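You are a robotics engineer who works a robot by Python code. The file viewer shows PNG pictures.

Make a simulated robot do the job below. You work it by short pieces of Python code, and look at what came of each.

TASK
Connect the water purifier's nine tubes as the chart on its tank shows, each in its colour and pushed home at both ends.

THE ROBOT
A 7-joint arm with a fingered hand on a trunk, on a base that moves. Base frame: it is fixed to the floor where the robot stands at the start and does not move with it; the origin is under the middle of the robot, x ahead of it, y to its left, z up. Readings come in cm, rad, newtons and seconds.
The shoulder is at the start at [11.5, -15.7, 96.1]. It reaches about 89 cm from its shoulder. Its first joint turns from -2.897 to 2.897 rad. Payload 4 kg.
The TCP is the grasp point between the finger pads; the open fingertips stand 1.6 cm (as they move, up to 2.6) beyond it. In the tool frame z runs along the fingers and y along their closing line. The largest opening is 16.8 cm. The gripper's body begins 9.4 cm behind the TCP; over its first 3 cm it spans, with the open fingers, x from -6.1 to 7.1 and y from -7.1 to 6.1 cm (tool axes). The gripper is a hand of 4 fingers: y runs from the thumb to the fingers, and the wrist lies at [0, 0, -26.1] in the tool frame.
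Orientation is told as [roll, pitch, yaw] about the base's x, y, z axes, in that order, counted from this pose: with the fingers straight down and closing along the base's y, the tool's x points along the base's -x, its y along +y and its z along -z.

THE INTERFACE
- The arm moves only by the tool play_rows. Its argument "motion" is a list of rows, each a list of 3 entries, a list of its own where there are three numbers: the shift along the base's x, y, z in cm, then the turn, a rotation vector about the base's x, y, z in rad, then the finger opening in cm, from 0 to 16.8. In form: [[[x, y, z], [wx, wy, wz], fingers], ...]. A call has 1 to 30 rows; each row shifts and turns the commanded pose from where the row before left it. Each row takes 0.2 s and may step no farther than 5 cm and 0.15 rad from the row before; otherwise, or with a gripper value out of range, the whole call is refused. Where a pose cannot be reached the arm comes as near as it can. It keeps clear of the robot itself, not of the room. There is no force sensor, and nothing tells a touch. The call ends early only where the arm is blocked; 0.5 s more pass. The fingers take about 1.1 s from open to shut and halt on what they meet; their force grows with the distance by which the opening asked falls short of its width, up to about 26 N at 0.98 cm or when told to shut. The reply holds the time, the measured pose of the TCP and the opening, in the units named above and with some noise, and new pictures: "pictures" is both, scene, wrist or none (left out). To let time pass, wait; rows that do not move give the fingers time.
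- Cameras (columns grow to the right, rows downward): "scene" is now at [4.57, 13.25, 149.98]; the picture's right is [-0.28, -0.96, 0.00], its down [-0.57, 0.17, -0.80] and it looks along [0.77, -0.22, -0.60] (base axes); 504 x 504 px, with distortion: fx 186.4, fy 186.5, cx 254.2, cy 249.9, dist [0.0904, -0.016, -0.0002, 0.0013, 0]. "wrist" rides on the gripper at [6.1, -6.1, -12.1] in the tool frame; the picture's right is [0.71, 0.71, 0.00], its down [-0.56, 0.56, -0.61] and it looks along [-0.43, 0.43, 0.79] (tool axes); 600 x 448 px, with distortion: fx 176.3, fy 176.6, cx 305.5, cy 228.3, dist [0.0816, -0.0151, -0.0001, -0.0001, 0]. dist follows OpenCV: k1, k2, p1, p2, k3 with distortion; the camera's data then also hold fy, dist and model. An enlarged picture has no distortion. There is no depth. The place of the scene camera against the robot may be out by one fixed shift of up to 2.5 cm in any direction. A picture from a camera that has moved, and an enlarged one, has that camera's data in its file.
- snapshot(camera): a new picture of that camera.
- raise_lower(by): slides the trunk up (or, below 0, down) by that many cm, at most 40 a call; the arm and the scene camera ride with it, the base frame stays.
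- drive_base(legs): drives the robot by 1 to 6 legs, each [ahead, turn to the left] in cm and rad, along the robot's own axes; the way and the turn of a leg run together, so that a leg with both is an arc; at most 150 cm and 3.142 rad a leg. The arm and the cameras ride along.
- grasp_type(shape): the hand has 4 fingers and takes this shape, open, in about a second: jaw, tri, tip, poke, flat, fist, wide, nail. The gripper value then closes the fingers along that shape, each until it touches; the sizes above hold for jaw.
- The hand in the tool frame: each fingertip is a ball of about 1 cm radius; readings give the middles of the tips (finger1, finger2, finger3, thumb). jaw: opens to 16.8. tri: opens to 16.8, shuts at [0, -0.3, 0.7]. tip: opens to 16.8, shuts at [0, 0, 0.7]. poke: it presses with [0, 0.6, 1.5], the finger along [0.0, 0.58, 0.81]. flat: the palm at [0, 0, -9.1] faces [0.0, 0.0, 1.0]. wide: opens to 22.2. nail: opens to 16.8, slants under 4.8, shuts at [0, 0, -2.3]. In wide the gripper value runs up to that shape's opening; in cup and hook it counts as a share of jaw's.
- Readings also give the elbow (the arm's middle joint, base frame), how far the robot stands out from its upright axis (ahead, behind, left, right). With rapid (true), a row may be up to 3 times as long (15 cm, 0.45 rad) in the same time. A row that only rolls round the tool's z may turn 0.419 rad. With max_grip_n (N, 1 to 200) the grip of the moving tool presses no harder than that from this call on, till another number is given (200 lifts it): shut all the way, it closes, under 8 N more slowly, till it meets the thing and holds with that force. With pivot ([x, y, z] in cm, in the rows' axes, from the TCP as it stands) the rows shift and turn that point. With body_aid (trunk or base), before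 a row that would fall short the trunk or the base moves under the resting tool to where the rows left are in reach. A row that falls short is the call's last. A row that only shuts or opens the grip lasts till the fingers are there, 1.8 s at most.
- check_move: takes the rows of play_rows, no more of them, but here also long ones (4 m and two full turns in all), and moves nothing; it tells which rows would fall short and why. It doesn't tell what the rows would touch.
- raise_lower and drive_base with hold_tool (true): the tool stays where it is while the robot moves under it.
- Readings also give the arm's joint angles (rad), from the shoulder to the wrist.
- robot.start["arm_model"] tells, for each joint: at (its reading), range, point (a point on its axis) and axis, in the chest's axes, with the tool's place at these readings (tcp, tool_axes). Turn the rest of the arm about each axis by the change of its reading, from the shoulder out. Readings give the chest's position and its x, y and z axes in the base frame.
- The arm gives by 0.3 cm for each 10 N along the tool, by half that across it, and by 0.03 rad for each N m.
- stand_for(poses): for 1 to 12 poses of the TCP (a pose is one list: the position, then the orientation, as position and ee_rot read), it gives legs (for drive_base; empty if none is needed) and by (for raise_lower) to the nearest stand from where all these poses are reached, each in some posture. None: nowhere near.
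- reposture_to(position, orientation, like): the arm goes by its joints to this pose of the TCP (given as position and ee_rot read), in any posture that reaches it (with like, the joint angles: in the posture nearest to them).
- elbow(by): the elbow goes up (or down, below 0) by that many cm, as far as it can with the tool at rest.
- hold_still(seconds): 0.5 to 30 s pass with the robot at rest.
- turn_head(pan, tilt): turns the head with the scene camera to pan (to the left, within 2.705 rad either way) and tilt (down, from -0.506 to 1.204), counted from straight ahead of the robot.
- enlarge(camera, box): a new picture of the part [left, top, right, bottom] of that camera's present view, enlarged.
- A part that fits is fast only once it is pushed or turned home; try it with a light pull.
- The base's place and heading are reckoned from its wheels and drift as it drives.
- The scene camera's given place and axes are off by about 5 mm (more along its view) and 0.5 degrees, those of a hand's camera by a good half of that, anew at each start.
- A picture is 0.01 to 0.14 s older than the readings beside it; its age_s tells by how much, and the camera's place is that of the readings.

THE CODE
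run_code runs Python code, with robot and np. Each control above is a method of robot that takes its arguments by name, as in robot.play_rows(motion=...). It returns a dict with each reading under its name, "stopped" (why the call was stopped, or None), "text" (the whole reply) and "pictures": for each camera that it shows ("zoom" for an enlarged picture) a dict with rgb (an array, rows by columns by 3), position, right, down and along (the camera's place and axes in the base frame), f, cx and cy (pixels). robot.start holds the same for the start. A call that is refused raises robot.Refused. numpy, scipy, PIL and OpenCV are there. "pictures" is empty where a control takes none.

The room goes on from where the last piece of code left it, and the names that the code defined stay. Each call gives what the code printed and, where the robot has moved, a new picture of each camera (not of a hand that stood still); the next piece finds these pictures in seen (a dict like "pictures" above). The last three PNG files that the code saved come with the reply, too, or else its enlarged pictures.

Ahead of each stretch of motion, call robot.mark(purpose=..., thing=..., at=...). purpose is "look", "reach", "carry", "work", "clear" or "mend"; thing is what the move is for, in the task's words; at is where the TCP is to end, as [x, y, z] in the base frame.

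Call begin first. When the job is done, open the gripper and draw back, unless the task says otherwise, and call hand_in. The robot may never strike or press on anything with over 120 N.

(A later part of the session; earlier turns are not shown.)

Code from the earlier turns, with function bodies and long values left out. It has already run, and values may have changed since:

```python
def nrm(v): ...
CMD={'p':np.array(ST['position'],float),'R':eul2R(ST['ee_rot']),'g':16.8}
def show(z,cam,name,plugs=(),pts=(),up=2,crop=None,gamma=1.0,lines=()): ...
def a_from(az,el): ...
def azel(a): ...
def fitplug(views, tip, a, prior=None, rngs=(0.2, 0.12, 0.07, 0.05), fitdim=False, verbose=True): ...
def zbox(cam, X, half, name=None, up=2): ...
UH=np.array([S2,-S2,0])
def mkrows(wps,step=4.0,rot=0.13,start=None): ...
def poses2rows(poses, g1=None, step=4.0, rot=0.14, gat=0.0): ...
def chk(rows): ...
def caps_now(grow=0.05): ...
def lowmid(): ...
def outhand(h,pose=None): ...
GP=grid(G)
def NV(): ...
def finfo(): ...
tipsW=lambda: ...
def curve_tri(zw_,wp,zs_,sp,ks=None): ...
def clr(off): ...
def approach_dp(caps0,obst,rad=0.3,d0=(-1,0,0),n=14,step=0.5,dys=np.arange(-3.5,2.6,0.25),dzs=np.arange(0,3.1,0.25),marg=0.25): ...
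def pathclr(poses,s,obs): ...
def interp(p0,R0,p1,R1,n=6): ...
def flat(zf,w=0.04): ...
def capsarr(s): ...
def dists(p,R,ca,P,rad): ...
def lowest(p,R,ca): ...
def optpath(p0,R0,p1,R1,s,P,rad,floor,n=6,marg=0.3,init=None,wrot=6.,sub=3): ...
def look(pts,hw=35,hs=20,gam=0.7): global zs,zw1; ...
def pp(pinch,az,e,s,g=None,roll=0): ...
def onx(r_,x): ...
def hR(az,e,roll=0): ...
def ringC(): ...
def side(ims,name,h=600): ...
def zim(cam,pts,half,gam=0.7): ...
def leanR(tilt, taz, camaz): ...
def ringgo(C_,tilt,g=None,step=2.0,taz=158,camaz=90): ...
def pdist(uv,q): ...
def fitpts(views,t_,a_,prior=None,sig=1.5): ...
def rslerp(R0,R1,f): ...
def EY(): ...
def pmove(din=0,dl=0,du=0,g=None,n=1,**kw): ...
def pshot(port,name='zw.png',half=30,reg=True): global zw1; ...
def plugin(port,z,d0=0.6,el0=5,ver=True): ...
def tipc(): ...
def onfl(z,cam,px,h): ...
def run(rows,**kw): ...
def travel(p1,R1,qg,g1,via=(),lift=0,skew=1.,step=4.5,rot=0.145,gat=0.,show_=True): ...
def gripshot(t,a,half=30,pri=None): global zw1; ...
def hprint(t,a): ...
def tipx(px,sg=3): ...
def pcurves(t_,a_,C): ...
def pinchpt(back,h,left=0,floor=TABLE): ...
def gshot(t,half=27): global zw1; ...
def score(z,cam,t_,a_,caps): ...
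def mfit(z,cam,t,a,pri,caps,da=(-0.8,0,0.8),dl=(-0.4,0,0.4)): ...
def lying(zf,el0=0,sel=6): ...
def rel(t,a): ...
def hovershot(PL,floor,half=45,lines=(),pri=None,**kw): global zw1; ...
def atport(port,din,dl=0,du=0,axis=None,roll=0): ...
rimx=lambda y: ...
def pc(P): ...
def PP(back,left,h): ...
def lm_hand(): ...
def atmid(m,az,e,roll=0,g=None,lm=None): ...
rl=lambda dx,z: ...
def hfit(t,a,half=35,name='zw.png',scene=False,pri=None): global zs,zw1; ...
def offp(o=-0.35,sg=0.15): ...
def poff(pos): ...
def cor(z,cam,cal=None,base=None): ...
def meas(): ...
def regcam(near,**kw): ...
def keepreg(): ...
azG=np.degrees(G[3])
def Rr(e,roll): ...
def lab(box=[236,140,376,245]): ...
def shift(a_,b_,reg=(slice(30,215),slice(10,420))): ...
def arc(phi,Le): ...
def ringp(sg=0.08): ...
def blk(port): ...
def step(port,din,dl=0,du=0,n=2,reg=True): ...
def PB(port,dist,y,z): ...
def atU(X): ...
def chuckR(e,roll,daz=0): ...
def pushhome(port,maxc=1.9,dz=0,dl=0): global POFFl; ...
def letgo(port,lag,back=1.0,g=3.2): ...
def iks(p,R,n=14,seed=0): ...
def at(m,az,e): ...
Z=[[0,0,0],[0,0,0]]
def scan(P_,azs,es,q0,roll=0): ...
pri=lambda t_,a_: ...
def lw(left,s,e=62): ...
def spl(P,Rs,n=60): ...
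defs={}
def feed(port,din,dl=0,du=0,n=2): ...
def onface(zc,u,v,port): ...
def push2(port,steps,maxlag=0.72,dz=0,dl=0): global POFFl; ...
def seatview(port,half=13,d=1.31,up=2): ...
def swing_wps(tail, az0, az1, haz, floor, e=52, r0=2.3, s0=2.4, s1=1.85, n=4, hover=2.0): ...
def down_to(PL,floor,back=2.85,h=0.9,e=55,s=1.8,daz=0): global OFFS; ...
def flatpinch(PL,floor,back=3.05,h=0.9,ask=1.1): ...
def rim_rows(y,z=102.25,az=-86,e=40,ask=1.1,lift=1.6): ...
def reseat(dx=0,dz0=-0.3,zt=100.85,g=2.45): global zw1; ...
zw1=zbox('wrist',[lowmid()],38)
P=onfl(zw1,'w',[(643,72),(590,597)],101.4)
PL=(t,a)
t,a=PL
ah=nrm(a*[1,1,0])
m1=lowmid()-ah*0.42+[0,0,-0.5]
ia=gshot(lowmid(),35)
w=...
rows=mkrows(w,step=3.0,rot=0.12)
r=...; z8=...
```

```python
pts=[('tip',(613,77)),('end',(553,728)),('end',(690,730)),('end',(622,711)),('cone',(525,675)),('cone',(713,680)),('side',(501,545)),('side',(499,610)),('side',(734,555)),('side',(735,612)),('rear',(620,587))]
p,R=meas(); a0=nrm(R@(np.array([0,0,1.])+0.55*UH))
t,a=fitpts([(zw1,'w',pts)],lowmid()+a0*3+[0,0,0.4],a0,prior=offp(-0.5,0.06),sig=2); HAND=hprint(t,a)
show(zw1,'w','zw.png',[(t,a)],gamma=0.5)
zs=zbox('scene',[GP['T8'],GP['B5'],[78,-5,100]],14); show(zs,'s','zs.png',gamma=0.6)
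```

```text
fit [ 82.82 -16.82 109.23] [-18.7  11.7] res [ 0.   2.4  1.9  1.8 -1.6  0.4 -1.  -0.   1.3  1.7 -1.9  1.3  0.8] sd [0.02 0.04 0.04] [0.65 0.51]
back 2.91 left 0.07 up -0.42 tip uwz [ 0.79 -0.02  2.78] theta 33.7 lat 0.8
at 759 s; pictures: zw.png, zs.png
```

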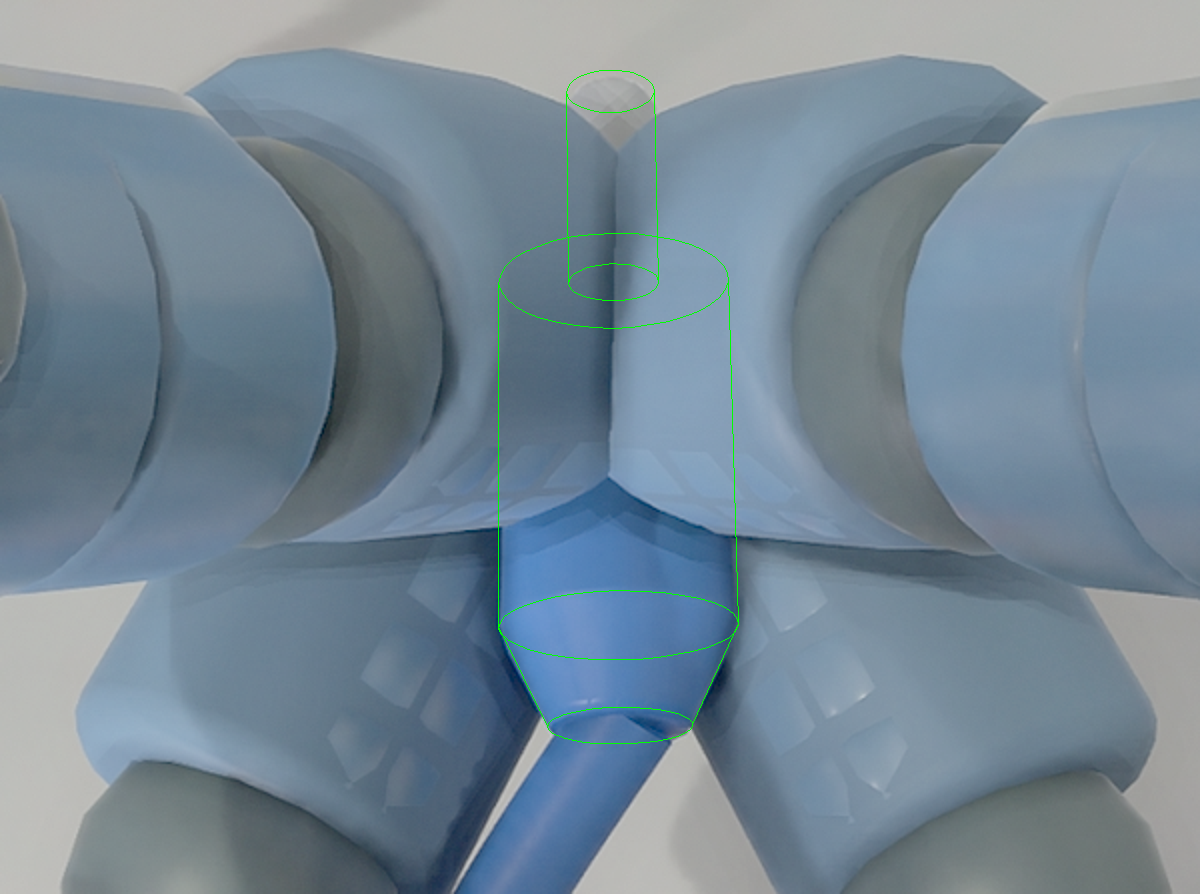

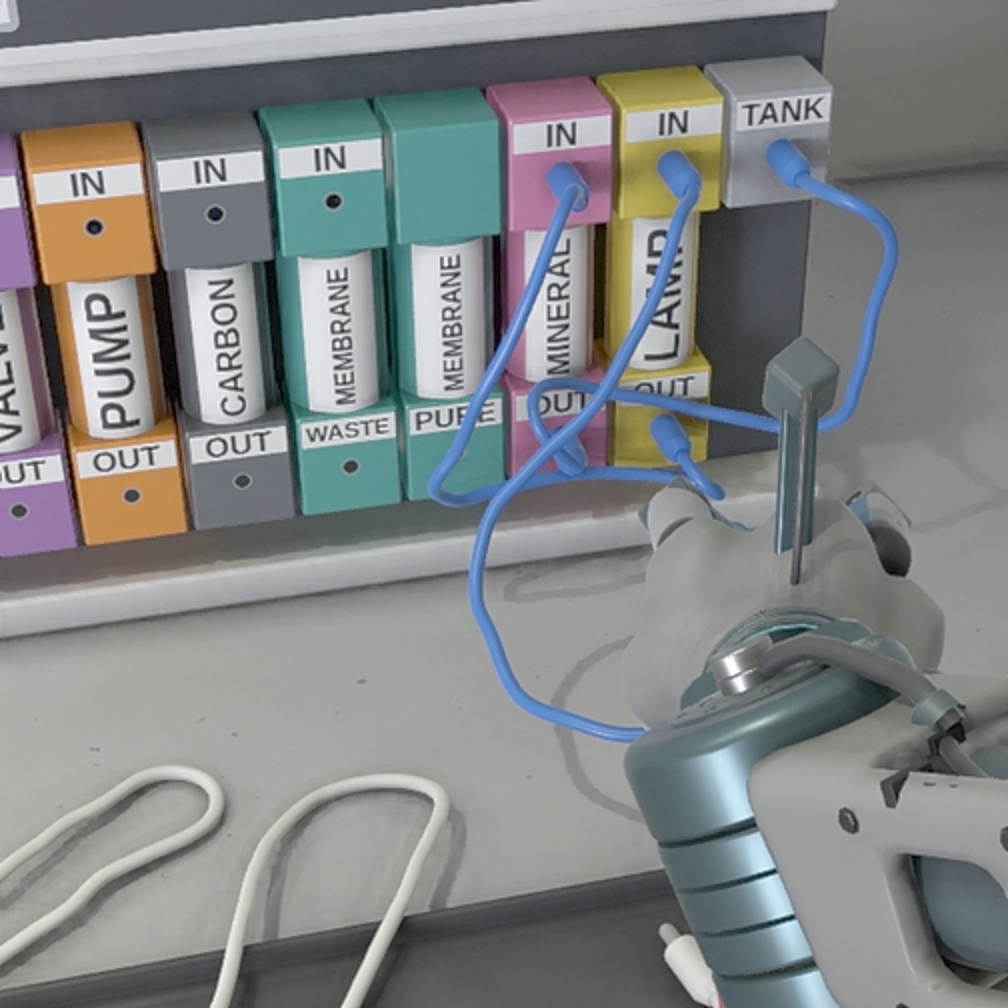

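```python
curve_tri(z8,[(797,10),(770,190),(720,350),(620,530),(545,650),(512,750),(515,880)],zs,[(692,190),(680,230),(655,310),(610,390),(560,445),(505,495),(478,570),(480,620),(520,700),(580,727),(640,737)])
print()
curve_tri(z8,[(420,10),(440,230),(452,400),(470,490),(500,560),(503,610),(600,628),(700,595)],zs,[(578,195),(550,265),(500,365),(465,440),(437,480),(445,498),(500,490),(560,478)])
print(GP['B6'],GP['T8'])
```

```text
(797, 10) [(11, [92.71, -16.44, 118.53])]
(770, 190) [(24, [91.25, -15.21, 116.71])]
(720, 350) [(37, [89.75, -13.57, 115.09])]
(620, 530) [(56, [88.22, -10.77, 113.04])]
(545, 650) [(74, [88.74, -8.15, 110.49])]
(512, 750) [(86, [87.7, -6.63, 108.97])]
(515, 880) [(100, [85.54, -5.71, 107.23])]

(420, 10) [(22, [91.62, -10.78, 119.03])]
(440, 230) [(43, [91.91, -9.57, 116.55])]
(452, 400) [(64, [91.68, -8.36, 114.16])]
(470, 490) [(77, [91.65, -7.75, 112.51])]
(500, 560) [(91, [93.25, -7.02, 109.99])]
(503, 610) [(103, [93.9, -6.17, 108.27])]
(600, 628) [(113, [97.06, -7.47, 104.87]), (133, [91.09, -8.87, 109.1]), (144, [88.22, -9.54, 111.14])]
(700, 595) [(113, [107.18, -9.93, 98.36]), (131, [98.88, -10.71, 104.04]), (145, [93.4, -11.23, 107.82])]
[ 99.17  -8.33 106.16] [ 98.8  -18.32 119.16]
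at 759 s; pictures: none, as the robot has not moved
```

```python
OFFS=np.array([0.05,0.15,0.5])
ax=a_from(np.radians(azG),np.radians(4))
pP,RP,_=atport('B6',-9.0,0,0.3,axis=ax); print(pP,np.degrees(azel(RP[:,2])))
poses=spl([CMD['p'],[80,-10,117],[83,2,119],[87,4,113],[87.5,-3,108.5],pP],[CMD['R'],hR(-10,24),hR(0,27),hR(0,29),RP,RP])
rows=poses2rows(poses,0.0,step=3.2); r=chk(rows); print(np.array([p for p,R in poses[::6]]).round(1).tolist())
if 'every row' in r['text']:
    robot.mark(purpose='carry',thing='blue tube',at=pP.tolist())
    r=run(rows+[Z+[0.0]],max_grip_n=200); finfo()
    e=pshot('B6',half=60)
    zs=zbox('scene',[GP['T8'],GP['B5'],[78,-5,100]],14); show(zs,'s','zs.png',gamma=0.6)
```

```text
[ 87.32  -7.98 106.64] [ -3.23 -29.65]
15 rows: every row is in reach
[[80.0, -16.0, 109.0], [79.9, -13.8, 112.8], [80.0, -10.9, 116.2], [80.3, -6.9, 118.9], [81.1, -2.3, 120.1], [82.8, 1.8, 119.2], [85.4, 4.1, 115.9], [87.3, 3.5, 112.2], [87.7, -0.1, 109.7], [87.4, -4.6, 107.9]]
t 762.2 stop None cmd [ 87.32  -7.98 106.64] read-cmd [0.2  0.42 0.49] g 1.63 q [ 1.31 -1.59  0.5   1.64  0.28 -0.02  2.52]
   err [0.05 0.4  0.33] [ 0.   -0.    0.01]
g 1.63 tips(u,w,z): cam side [ 0.69 -0.66  0.18] [0.61 0.66 0.15] far side [-1.16 -1.2   0.58] [-1.18  1.21  0.61] z world [107.49 105.69 105.64 107.43]
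reg ['B5', 'B4', 'B3', 'B2', 'B1', 'B0'] [ 0.17 -0.07  0.  ] sd [0.03 0.02 0.02] rms 0.5
tip-port [-8.84  0.25  0.15]
at 763 s; pictures: scene, wrist, zw.png, zs.png
```

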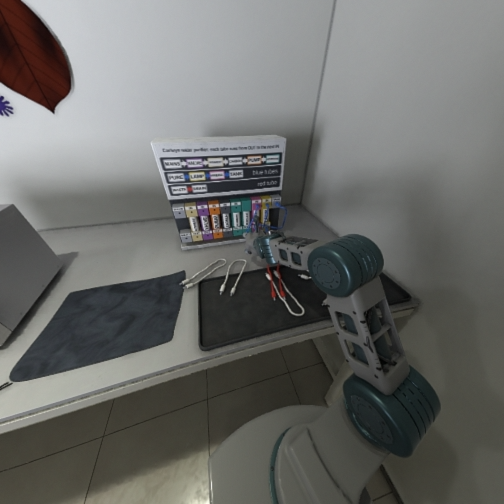

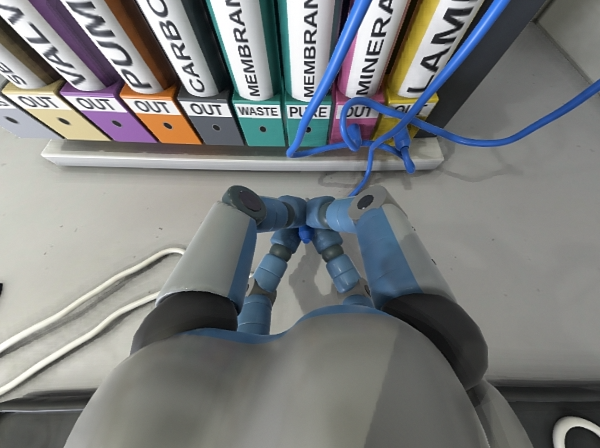

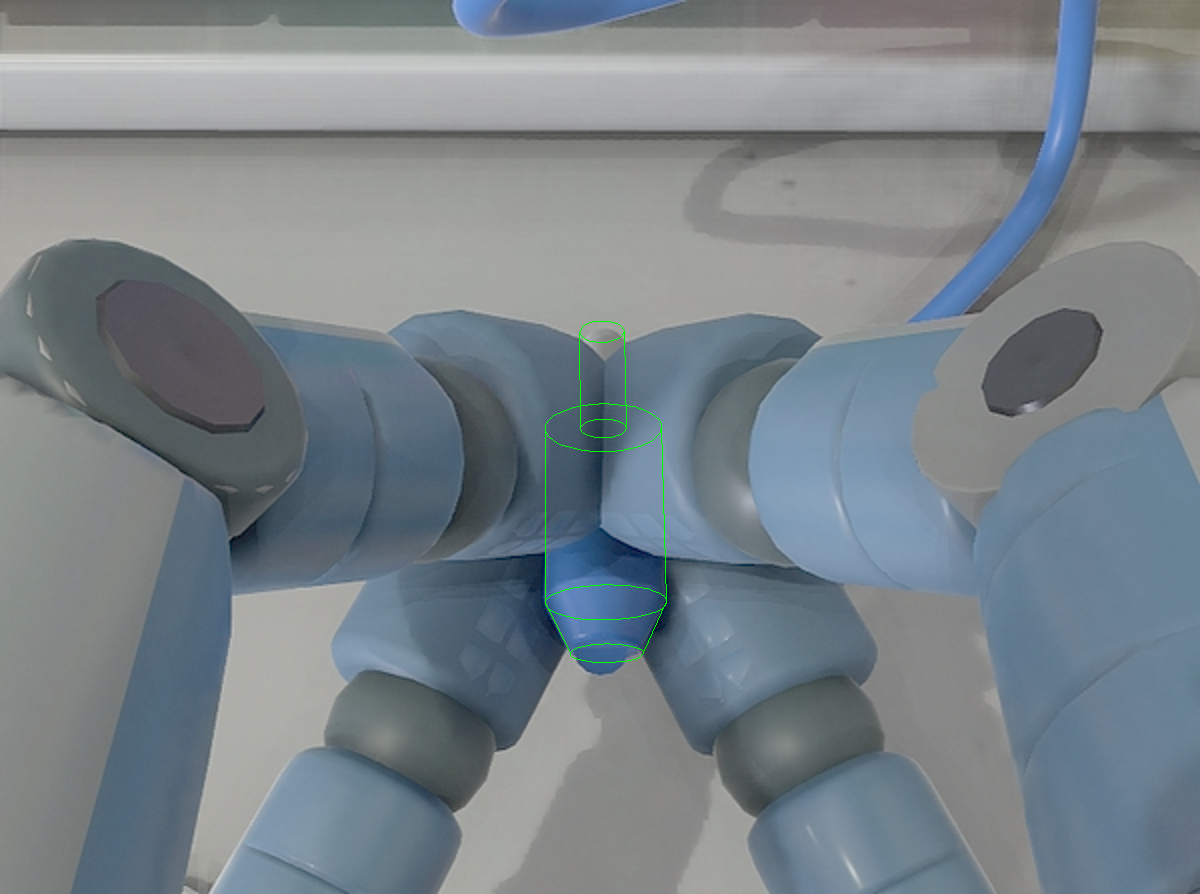

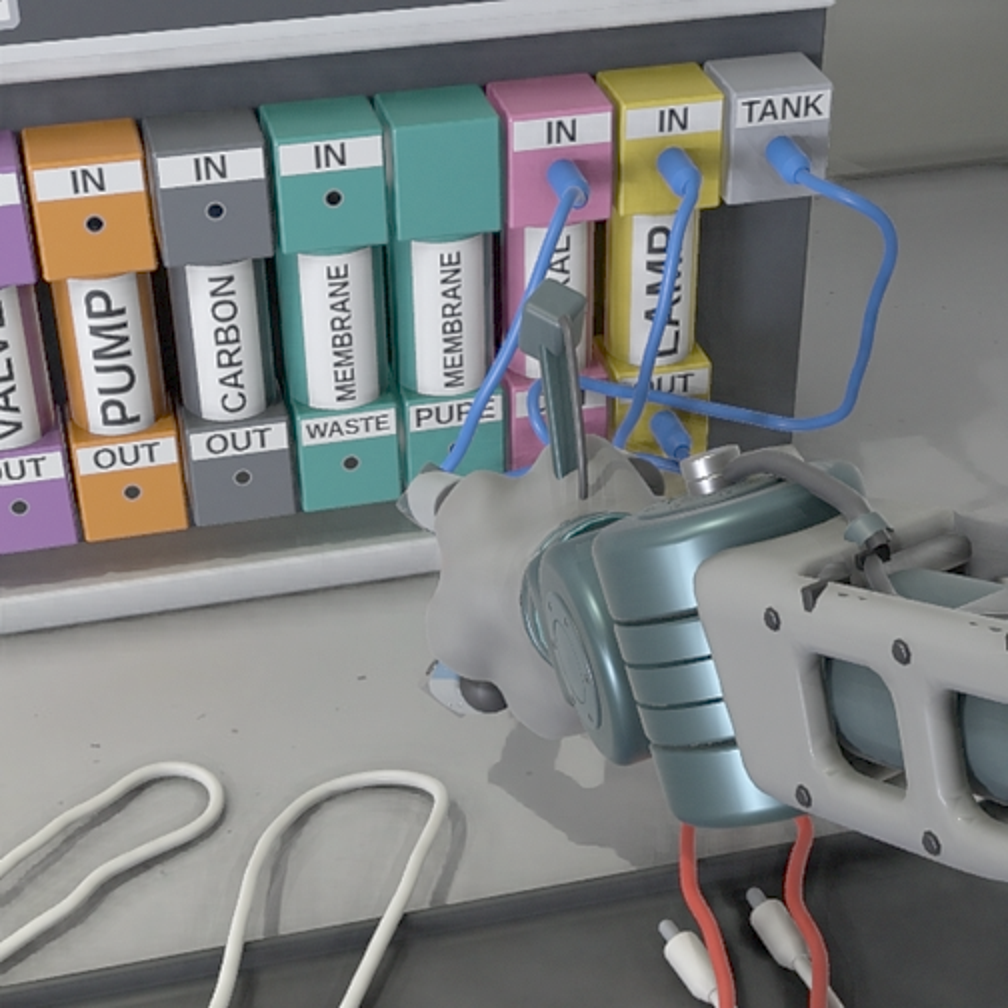

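```python
OFFS=meas()[0]-CMD['p']
pP,RP,_=atport('B6',-3.0,0,0.0,axis=ax)
r=run(mkrows([(pP,RP,0.0)],step=1.3)+[Z+[0.0]],max_grip_n=200); finfo()
e=pshot('B6',half=55)
```

```text
t 764.9 stop None cmd [ 93.15  -8.4  106.49] read-cmd [-0.02  0.23  0.46] g 1.63 q [ 1.16 -1.39  0.6   1.44  0.23  0.06  2.47]
   err [0.02 0.15 0.46] [0.   0.   0.01]
g 1.63 tips(u,w,z): cam side [ 0.69 -0.66  0.18] [0.61 0.66 0.15] far side [-1.16 -1.2   0.58] [-1.18  1.21  0.61] z world [107.47 105.67 105.62 107.41]
reg ['B5', 'B4', 'B3', 'B2', 'B1'] [ 0.09  0.01 -0.06] sd [0.03 0.02 0.03] rms 0.41
tip-port [-3.1  -0.16  0.05]
at 765 s; pictures: scene, wrist, zw.png
```

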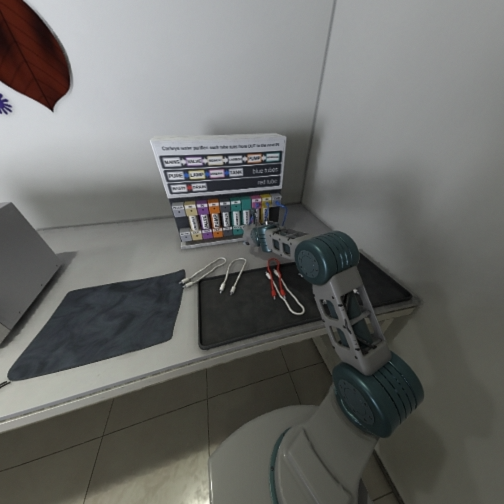

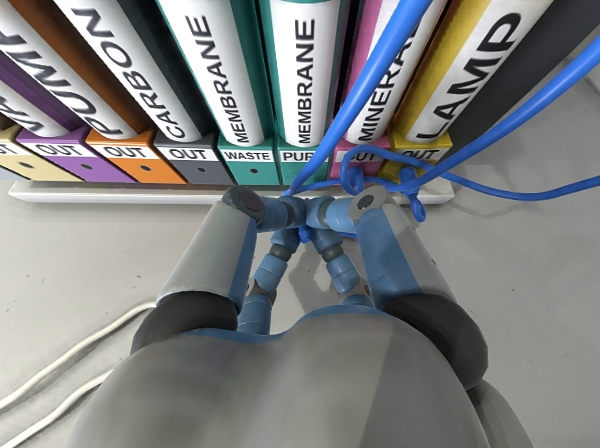

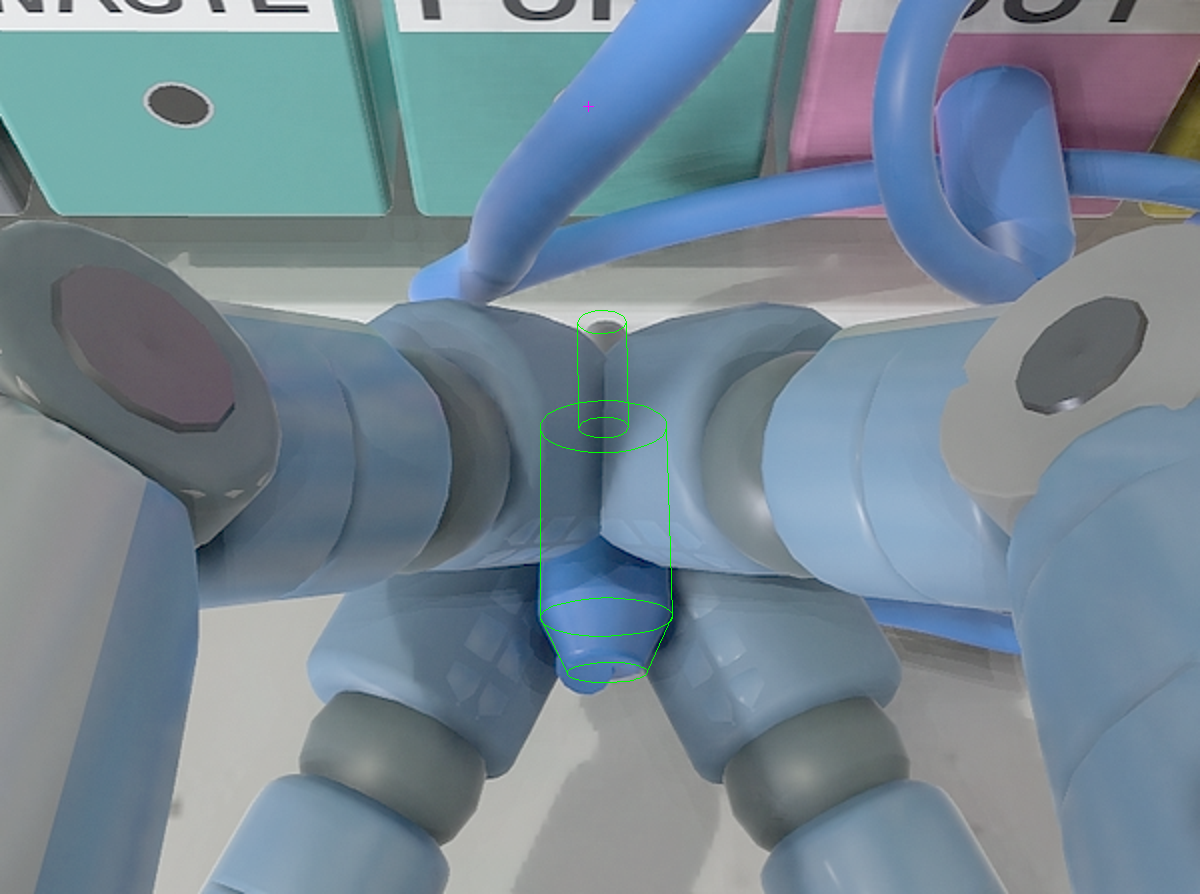

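```python
OFFS=meas()[0]-CMD['p']
pP,RP,_=atport('B6',-1.3,0,0.1,axis=a_from(np.radians(azG),np.radians(7)))
r=run(mkrows([(pP,RP,0.0)],step=0.7)+[Z+[0.0]],max_grip_n=14); finfo()
regcam('B6'); gshot(tipc()+NV()*0.7,30)
```

```text
t 766.0 stop None cmd [ 94.92  -8.28 106.4 ] read-cmd [-0.07  0.15  0.48] g 1.61 q [ 1.14 -1.36  0.65  1.41  0.24 -0.01  2.47]
   err [0.06 0.17 0.49] [0.   0.   0.01]
g 1.61 tips(u,w,z): cam side [ 0.59 -0.62  0.27] [0.68 0.76 0.24] far side [-1.16 -1.2   0.58] [-1.22  1.18  0.7 ] z world [107.29 105.59 105.47 107.38]
reg ['B6', 'B5', 'B3', 'B2', 'B1'] [-0.01 -0.03  0.01] sd [0.02 0.01 0.02] rms 0.25
at 766 s; pictures: scene, wrist, zw.png
```

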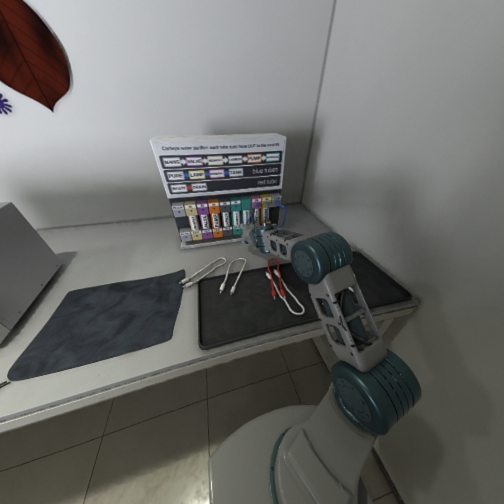

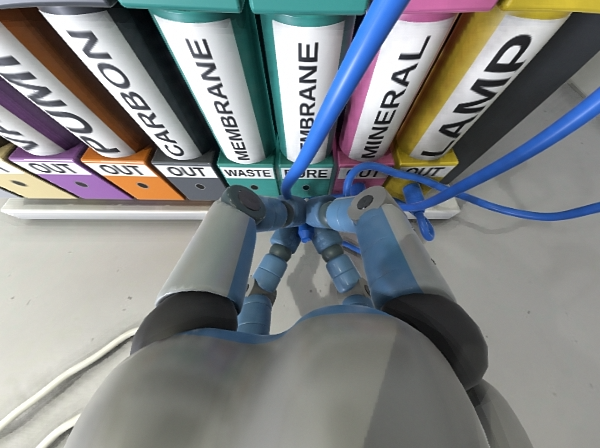

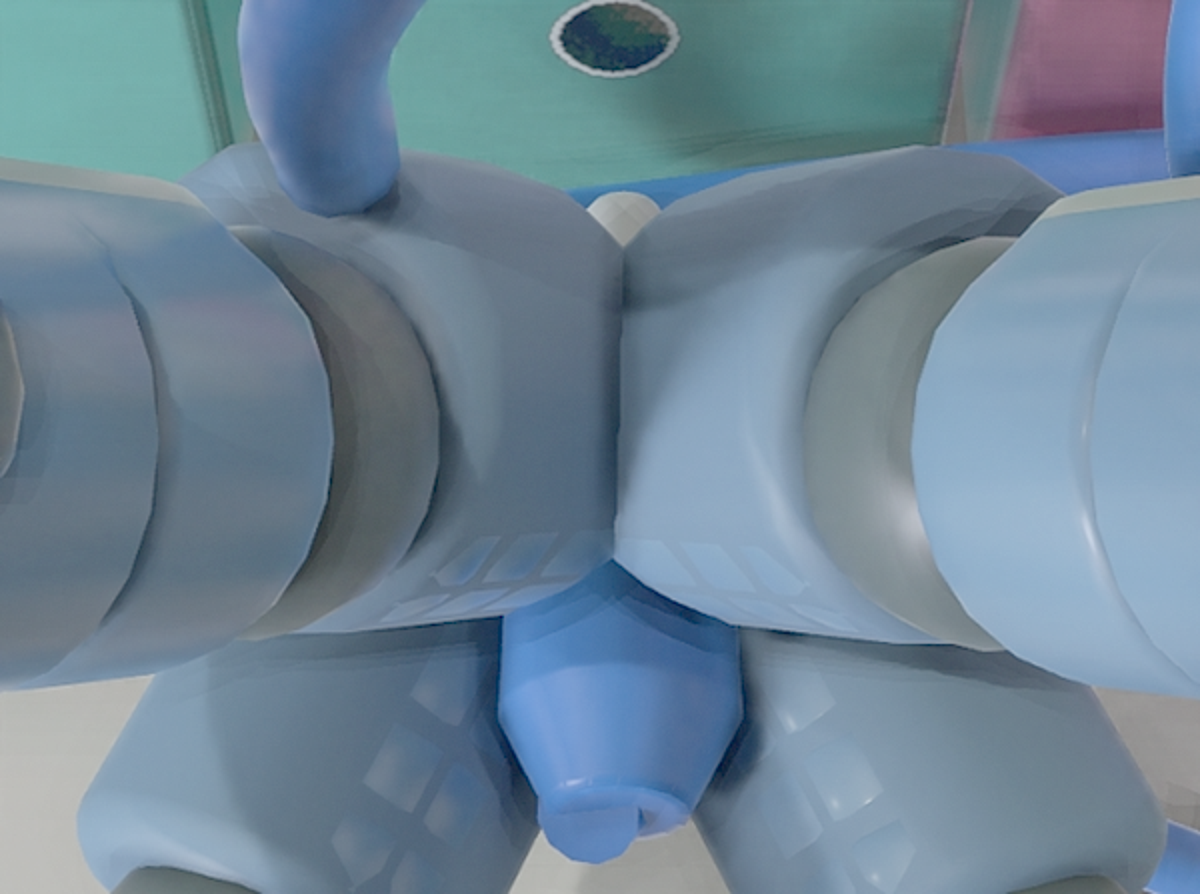

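```python
def src(*ks):
    for k in ks:
        d=defs.get(k)
        print('#',k); print(d if d is None else [x for x in d if isinstance(x,str)][0] if any(isinstance(x,str) for x in d) else d)
print([type(x) for x in defs['atport']])
src('meas','play','run','mkrows','toolR','hR','pp','atmid','atport','pmove','step','pshot','tiperr','plugin','fitpts','offp','ringp','ringC','hprint','inhand','outhand','gshot','regcam','chuck_pose','chuckR','pushhome','letgo','seatfit')
```

```text
[<class 'str'>, <class 'str'>]
# meas
code271
# play
code8
# run
code210
# mkrows
code21
# toolR
code7
# hR
code173
# pp
code169
# atmid
code260
# atport
code236
# pmove
code201
# step
code304
# pshot
code201
# tiperr
code61
# plugin
code205
# fitpts
code198
# offp
code266
# ringp
code295
# ringC
code181
# hprint
code217
# inhand
code29
# outhand
code29
# gshot
code230
# regcam
code271
# chuck_pose
code67
# chuckR
code315
# pushhome
code316
# letgo
code317
# seatfit
code72
at 766 s; pictures: none, as the robot has not moved
```

```python
def src(*ks):
    for k in ks:
        d=defs.get(k)
        print(d[1] if d else '# no '+k)
src('meas','play','run','mkrows','toolR','hR','pp','atmid','atport','pmove','step','pshot','tiperr','plugin','fitpts','offp','ringp','ringC','hprint','inhand','outhand','gshot','regcam','chuck_pose','chuckR','pushhome','letgo','seatfit')
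```

```text
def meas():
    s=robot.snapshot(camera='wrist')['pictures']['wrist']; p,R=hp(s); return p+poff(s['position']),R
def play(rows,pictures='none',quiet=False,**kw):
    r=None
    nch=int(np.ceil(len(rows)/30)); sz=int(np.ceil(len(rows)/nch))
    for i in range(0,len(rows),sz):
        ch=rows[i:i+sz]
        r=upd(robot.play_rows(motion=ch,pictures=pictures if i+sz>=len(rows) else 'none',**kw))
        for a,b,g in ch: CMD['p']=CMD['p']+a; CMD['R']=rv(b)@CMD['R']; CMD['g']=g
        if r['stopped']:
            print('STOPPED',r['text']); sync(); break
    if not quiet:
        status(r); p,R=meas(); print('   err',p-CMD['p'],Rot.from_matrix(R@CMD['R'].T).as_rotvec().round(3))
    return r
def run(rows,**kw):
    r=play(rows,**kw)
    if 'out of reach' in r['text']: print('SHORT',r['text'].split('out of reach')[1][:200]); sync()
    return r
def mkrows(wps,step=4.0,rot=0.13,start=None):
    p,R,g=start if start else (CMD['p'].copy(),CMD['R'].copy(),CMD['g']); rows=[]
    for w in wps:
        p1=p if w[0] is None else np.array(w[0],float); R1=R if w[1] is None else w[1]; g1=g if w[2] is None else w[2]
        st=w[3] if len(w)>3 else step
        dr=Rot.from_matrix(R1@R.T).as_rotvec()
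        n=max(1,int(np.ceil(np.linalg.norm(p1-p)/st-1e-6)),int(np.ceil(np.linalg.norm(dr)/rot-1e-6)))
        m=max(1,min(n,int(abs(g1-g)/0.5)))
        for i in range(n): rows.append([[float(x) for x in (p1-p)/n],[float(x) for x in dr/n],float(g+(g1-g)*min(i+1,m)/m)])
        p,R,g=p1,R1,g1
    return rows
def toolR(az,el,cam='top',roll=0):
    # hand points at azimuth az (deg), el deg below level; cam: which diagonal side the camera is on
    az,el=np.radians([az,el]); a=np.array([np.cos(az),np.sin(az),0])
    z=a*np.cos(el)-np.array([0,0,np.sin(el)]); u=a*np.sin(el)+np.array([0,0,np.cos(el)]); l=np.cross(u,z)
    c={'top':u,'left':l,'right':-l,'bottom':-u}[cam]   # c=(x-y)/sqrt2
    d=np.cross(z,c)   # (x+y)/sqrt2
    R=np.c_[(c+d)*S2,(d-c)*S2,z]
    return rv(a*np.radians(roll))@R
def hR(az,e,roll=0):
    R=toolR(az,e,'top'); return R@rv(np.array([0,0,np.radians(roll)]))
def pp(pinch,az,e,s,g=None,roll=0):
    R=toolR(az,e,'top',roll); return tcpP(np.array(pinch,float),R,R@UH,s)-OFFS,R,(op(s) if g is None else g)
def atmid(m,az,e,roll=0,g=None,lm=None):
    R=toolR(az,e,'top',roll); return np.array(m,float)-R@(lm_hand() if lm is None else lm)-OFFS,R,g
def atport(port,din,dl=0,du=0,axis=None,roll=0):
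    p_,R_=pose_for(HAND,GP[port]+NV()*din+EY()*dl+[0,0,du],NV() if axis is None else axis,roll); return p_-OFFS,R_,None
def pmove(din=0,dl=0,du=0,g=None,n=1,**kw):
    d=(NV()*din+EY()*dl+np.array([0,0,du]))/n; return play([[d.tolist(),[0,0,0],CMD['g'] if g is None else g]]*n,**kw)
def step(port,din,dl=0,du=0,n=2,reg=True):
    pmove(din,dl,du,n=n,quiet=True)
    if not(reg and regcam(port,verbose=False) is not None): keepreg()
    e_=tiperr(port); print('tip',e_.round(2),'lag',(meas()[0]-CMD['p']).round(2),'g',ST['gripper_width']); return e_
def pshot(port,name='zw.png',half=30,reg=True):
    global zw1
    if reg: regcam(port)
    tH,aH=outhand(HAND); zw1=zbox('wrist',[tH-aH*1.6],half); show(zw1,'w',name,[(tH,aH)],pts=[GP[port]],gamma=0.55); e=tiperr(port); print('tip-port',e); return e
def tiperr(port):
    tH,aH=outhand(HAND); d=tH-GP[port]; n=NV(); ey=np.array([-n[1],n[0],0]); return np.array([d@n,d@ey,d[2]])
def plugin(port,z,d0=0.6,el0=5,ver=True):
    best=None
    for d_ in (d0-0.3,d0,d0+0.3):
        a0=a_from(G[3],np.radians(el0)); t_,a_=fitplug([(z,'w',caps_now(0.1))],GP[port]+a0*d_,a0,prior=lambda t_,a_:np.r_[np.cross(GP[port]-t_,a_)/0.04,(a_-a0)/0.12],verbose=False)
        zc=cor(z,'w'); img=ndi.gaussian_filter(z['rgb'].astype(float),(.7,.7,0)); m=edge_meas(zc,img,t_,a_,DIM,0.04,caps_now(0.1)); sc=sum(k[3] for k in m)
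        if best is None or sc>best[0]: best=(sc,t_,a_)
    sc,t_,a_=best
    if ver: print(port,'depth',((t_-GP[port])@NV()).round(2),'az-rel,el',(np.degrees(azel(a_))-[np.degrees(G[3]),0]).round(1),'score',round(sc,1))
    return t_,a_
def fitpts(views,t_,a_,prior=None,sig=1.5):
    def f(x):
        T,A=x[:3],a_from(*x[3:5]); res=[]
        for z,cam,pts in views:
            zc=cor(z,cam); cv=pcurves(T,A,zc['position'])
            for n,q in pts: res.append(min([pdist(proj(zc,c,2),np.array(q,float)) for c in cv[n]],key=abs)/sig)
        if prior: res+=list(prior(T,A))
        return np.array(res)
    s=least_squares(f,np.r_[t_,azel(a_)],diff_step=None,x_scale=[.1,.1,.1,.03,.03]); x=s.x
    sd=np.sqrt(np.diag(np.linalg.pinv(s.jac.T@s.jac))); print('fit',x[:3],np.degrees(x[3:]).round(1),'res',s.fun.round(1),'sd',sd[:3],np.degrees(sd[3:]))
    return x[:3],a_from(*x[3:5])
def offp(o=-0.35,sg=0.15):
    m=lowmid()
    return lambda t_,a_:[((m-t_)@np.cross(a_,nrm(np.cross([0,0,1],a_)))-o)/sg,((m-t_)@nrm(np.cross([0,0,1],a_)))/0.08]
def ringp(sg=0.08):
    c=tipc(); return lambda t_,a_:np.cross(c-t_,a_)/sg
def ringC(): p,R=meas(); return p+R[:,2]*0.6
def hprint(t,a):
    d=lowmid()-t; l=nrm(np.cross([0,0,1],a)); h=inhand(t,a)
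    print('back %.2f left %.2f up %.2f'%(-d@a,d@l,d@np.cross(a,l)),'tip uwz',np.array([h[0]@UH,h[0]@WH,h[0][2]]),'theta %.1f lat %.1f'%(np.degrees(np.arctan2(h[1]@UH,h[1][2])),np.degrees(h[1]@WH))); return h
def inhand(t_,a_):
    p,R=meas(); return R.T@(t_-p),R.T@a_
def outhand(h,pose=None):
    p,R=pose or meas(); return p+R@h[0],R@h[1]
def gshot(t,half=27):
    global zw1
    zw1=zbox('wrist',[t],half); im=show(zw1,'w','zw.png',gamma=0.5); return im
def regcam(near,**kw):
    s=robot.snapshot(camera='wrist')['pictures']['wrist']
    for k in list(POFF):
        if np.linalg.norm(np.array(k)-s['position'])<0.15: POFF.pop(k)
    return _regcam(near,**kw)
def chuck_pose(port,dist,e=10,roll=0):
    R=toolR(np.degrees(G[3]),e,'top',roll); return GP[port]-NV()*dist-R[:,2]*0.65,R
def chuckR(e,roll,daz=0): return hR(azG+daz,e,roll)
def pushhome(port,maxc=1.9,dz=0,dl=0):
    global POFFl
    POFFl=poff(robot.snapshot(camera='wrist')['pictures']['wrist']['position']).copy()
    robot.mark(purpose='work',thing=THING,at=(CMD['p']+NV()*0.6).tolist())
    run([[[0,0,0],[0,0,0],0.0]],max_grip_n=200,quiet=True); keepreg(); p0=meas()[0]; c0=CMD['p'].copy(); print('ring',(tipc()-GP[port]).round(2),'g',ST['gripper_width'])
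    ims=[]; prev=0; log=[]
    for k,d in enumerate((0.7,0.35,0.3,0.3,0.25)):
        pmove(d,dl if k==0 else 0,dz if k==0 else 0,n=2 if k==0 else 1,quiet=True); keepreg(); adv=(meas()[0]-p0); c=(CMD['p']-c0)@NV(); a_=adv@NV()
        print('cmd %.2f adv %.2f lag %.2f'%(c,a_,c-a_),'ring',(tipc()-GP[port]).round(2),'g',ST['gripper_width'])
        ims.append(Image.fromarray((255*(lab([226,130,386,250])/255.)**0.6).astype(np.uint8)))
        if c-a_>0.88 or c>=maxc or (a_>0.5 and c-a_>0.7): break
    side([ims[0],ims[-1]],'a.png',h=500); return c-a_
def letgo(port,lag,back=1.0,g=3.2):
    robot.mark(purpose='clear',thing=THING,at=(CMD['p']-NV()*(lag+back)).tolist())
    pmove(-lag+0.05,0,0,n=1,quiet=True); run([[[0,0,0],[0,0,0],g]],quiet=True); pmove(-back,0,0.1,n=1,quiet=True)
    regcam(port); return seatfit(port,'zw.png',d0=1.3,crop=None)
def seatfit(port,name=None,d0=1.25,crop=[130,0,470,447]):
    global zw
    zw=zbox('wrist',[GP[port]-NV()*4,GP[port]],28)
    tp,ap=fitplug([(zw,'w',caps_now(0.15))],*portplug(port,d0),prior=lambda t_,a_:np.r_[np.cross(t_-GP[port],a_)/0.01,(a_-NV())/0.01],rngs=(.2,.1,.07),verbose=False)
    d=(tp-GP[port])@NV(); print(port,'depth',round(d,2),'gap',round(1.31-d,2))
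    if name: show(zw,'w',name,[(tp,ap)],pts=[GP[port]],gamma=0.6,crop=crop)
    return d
at 766 s; pictures: none, as the robot has not moved
```

```python
src('feed','onface','push2','seatview','swing_wps','down_to','flatpinch','rim_rows','reseat','spl','poses2rows','travel','hovershot','rel','mfit','lying','flat','lm_hand','finfo','lowmid','tipc','curve_tri','onfl','look','zbox','show','pose_for','scan','iks','IK','chk','tcpP','op','pcurves','keepreg','side')
show(zw1,'w','zw.png',gamma=0.55)
```

```text
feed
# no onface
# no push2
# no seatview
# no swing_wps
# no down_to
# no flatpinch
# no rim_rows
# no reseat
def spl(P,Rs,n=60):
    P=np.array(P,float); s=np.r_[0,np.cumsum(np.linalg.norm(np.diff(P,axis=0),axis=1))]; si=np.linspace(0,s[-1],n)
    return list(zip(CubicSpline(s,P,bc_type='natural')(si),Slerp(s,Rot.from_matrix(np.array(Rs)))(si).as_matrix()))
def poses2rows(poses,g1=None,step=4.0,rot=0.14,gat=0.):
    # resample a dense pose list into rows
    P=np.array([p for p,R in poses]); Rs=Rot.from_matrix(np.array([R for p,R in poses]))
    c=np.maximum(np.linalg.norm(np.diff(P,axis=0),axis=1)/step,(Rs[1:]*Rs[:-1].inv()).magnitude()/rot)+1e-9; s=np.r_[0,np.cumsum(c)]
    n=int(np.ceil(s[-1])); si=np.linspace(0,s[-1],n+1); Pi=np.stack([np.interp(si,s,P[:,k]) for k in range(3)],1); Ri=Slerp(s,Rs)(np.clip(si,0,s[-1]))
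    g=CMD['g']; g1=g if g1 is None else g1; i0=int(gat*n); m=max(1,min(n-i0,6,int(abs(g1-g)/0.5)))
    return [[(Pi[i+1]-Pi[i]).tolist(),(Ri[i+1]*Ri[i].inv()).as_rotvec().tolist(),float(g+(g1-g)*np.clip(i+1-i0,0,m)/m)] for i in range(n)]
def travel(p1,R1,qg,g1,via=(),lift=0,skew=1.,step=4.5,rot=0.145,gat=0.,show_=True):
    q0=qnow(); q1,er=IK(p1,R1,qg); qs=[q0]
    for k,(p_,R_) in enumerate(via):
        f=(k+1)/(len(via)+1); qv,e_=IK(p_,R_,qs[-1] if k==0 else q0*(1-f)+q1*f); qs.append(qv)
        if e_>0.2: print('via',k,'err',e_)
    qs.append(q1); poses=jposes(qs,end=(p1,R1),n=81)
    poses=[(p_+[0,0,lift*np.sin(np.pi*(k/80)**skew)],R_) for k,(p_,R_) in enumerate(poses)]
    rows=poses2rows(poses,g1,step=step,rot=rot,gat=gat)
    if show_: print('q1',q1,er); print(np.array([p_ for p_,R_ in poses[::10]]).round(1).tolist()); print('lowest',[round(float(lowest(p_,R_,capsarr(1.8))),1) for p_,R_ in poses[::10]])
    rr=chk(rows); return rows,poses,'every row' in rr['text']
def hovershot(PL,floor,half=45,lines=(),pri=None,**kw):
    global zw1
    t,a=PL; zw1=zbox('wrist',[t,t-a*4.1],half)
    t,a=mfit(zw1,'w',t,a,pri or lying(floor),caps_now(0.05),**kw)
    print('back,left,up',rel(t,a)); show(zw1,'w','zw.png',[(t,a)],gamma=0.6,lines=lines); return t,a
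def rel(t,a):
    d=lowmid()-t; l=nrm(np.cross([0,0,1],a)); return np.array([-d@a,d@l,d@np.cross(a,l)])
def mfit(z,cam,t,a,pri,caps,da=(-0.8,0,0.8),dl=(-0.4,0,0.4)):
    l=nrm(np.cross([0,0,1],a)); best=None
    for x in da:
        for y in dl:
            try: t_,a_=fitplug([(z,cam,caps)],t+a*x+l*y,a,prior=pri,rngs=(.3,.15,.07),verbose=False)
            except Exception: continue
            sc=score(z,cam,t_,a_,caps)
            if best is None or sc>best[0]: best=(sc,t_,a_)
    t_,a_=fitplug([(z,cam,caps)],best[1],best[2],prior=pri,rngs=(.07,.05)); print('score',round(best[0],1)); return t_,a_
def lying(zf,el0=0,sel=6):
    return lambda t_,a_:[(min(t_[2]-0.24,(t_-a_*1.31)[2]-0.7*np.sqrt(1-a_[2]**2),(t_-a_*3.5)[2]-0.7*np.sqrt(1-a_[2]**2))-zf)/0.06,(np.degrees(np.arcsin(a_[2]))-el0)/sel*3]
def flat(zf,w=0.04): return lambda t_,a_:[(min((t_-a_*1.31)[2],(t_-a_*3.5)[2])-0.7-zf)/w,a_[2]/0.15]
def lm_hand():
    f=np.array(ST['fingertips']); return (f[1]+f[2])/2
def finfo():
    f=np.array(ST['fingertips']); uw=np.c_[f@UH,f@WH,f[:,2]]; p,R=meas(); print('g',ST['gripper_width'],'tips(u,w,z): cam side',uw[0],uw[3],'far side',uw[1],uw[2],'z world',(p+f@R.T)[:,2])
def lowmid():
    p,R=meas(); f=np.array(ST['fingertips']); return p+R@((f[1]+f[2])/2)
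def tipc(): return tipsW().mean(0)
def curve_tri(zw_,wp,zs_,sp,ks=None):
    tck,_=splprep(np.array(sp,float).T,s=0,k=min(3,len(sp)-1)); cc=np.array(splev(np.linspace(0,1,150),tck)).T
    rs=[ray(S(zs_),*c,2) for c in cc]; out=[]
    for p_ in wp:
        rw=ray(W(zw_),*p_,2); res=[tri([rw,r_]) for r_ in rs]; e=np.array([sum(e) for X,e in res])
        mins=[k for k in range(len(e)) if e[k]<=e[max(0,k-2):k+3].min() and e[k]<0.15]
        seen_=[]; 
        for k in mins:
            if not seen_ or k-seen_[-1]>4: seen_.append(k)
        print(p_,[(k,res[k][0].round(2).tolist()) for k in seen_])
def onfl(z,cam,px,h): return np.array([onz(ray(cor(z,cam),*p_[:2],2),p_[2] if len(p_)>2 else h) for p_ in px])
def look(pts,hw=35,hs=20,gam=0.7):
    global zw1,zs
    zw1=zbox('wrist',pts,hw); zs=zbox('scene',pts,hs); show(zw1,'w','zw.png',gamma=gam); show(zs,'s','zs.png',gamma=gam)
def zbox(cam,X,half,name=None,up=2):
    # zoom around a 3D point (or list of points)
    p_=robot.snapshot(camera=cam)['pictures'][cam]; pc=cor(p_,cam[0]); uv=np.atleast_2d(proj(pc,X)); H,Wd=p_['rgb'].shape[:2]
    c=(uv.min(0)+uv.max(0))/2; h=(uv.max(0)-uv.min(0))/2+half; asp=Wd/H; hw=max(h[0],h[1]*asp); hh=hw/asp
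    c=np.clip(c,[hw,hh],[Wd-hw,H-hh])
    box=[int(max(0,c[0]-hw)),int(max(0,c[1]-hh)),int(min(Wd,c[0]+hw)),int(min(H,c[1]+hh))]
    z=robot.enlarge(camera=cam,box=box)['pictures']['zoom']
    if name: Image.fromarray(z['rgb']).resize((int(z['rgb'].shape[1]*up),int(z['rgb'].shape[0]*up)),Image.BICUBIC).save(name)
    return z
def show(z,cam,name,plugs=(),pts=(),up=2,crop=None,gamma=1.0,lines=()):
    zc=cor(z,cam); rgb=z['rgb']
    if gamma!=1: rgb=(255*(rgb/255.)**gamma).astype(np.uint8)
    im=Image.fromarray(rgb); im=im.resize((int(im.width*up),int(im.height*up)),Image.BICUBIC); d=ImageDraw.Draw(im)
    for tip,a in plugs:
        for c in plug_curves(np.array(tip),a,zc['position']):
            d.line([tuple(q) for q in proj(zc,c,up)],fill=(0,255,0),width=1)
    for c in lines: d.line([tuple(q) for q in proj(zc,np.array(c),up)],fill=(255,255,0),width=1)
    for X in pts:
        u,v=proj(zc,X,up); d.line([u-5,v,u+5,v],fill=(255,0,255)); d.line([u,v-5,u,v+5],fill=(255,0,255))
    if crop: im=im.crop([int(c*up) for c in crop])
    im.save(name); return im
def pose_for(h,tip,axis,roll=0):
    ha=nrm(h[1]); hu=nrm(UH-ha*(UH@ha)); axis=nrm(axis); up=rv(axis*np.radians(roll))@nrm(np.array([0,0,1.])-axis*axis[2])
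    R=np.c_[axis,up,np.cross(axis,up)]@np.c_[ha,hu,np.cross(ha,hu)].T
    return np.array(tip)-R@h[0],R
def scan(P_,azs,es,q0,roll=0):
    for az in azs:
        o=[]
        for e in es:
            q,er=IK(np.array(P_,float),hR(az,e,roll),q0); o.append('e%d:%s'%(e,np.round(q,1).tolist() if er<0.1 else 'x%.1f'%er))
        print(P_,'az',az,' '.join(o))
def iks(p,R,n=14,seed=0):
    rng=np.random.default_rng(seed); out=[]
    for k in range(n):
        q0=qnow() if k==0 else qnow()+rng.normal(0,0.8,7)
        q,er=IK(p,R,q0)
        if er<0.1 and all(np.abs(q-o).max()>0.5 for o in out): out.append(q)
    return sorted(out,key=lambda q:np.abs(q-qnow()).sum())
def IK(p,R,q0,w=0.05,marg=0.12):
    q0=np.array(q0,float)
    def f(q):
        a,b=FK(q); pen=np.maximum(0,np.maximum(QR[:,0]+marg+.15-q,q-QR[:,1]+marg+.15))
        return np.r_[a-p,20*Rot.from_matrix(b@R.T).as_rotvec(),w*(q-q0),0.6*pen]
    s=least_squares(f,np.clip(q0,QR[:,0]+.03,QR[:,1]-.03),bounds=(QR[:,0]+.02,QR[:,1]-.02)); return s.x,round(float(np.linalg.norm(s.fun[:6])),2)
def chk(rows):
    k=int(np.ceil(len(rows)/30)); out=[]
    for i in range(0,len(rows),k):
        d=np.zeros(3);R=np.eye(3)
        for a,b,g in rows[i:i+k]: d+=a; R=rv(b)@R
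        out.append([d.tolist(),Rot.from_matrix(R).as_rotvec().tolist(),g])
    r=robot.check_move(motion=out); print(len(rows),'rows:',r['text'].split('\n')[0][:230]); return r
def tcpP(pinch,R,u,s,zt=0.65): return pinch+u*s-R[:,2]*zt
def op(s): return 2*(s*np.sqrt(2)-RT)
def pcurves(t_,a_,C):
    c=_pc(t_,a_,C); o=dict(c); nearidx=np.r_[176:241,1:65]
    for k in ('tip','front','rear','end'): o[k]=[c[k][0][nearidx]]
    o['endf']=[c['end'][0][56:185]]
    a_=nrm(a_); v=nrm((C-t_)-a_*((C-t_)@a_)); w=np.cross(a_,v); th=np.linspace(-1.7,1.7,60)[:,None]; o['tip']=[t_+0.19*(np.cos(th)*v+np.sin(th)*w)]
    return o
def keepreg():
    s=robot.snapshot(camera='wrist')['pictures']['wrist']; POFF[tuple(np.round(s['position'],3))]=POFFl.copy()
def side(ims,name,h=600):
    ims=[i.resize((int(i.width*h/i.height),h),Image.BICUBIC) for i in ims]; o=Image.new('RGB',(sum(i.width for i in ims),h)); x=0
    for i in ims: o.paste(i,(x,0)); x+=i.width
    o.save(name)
at 766 s; pictures: zw.png
```

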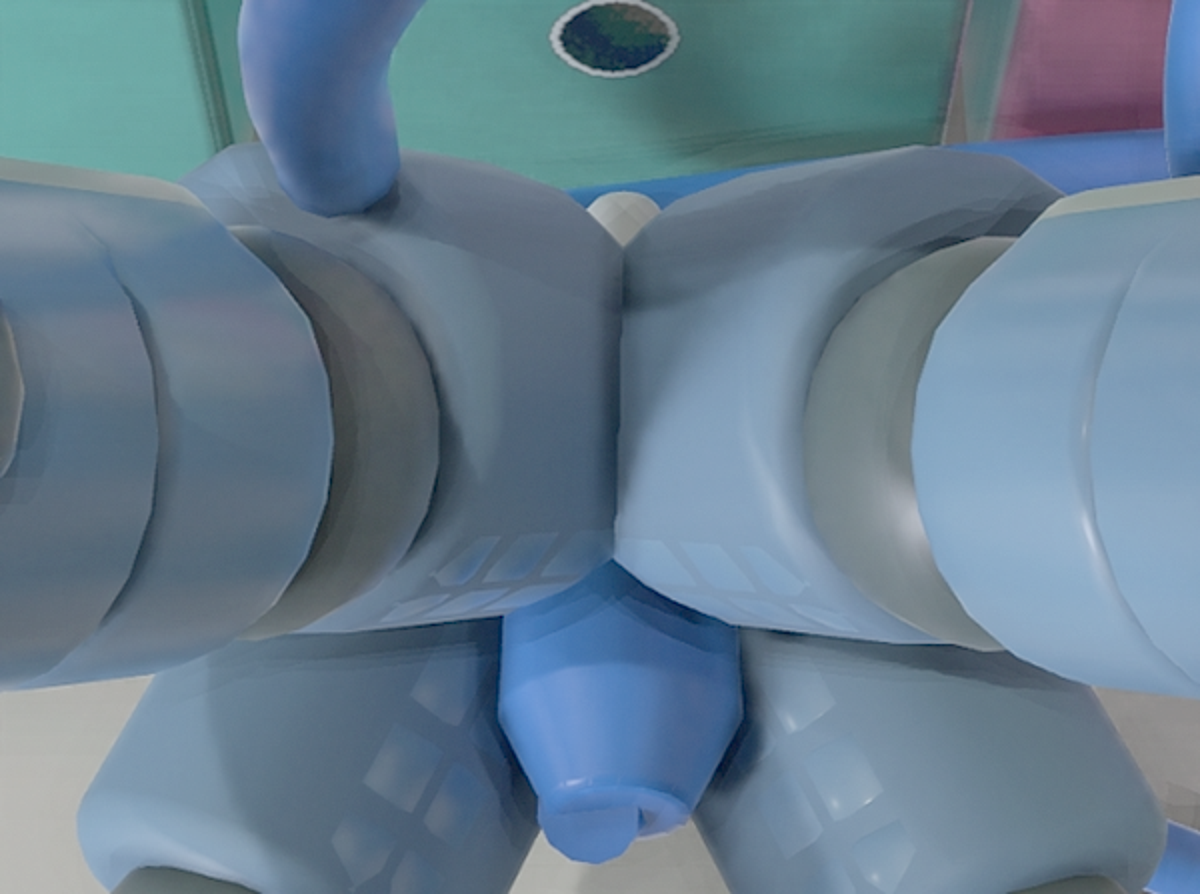

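```python
tH,aH=outhand(HAND)
pts=[('tip',(624,192)),('end',(614,784)),('end',(541,812)),('end',(690,815)),('rear',(620,662)),('side',(500,630)),('side',(499,705)),('side',(740,640)),('side',(743,705)),('cone',(520,762)),('cone',(717,765))]
t,a=fitpts([(zw1,'w',pts)],tH,aH,prior=offp(-0.55,0.06))
h=hprint(t,a); show(zw1,'w','zw.png',[(t,a)],pts=[GP['B6']],gamma=0.55); finfo()
d=t-GP['B6']; print(d@NV(),d@EY(),d[2], np.degrees(azel(a)), azG)
print(tipsW()-GP['B6'])
print(defs['feed'])
```

```text
fit [ 97.86  -8.39 106.09] [-4.  -0.1] res [ 0.   0.7 -1.   0.2 -0.6  0.6 -1.2  0.9 -1.3 -0.6  0.3 -0.1  0.4] sd [0.02 0.03 0.03] [0.5  0.36]
back 2.87 left 0.03 up -0.55 tip uwz [ 0.59 -0.11  2.95] theta 26.6 lat -1.4
g 1.61 tips(u,w,z): cam side [ 0.59 -0.62  0.27] [0.68 0.76 0.24] far side [-1.16 -1.2   0.58] [-1.22  1.18  0.7 ] z world [107.31 105.6  105.48 107.39]
-1.3020917378597652 -0.10652130768756991 -0.06485862390178454 [-3.95 -0.11] -2.107987595187862
[[-3.72 -0.45  1.15]
 [-4.26 -1.02 -0.55]
 [-4.07  1.36 -0.68]
 [-3.65  0.93  1.23]]
Traceback (most recent call last):
  File "code419", line 7, in <module>
    print(defs['feed'])
          ~~~~^^^^^^^^
KeyError: 'feed'
at 766 s; pictures: zw.png
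```

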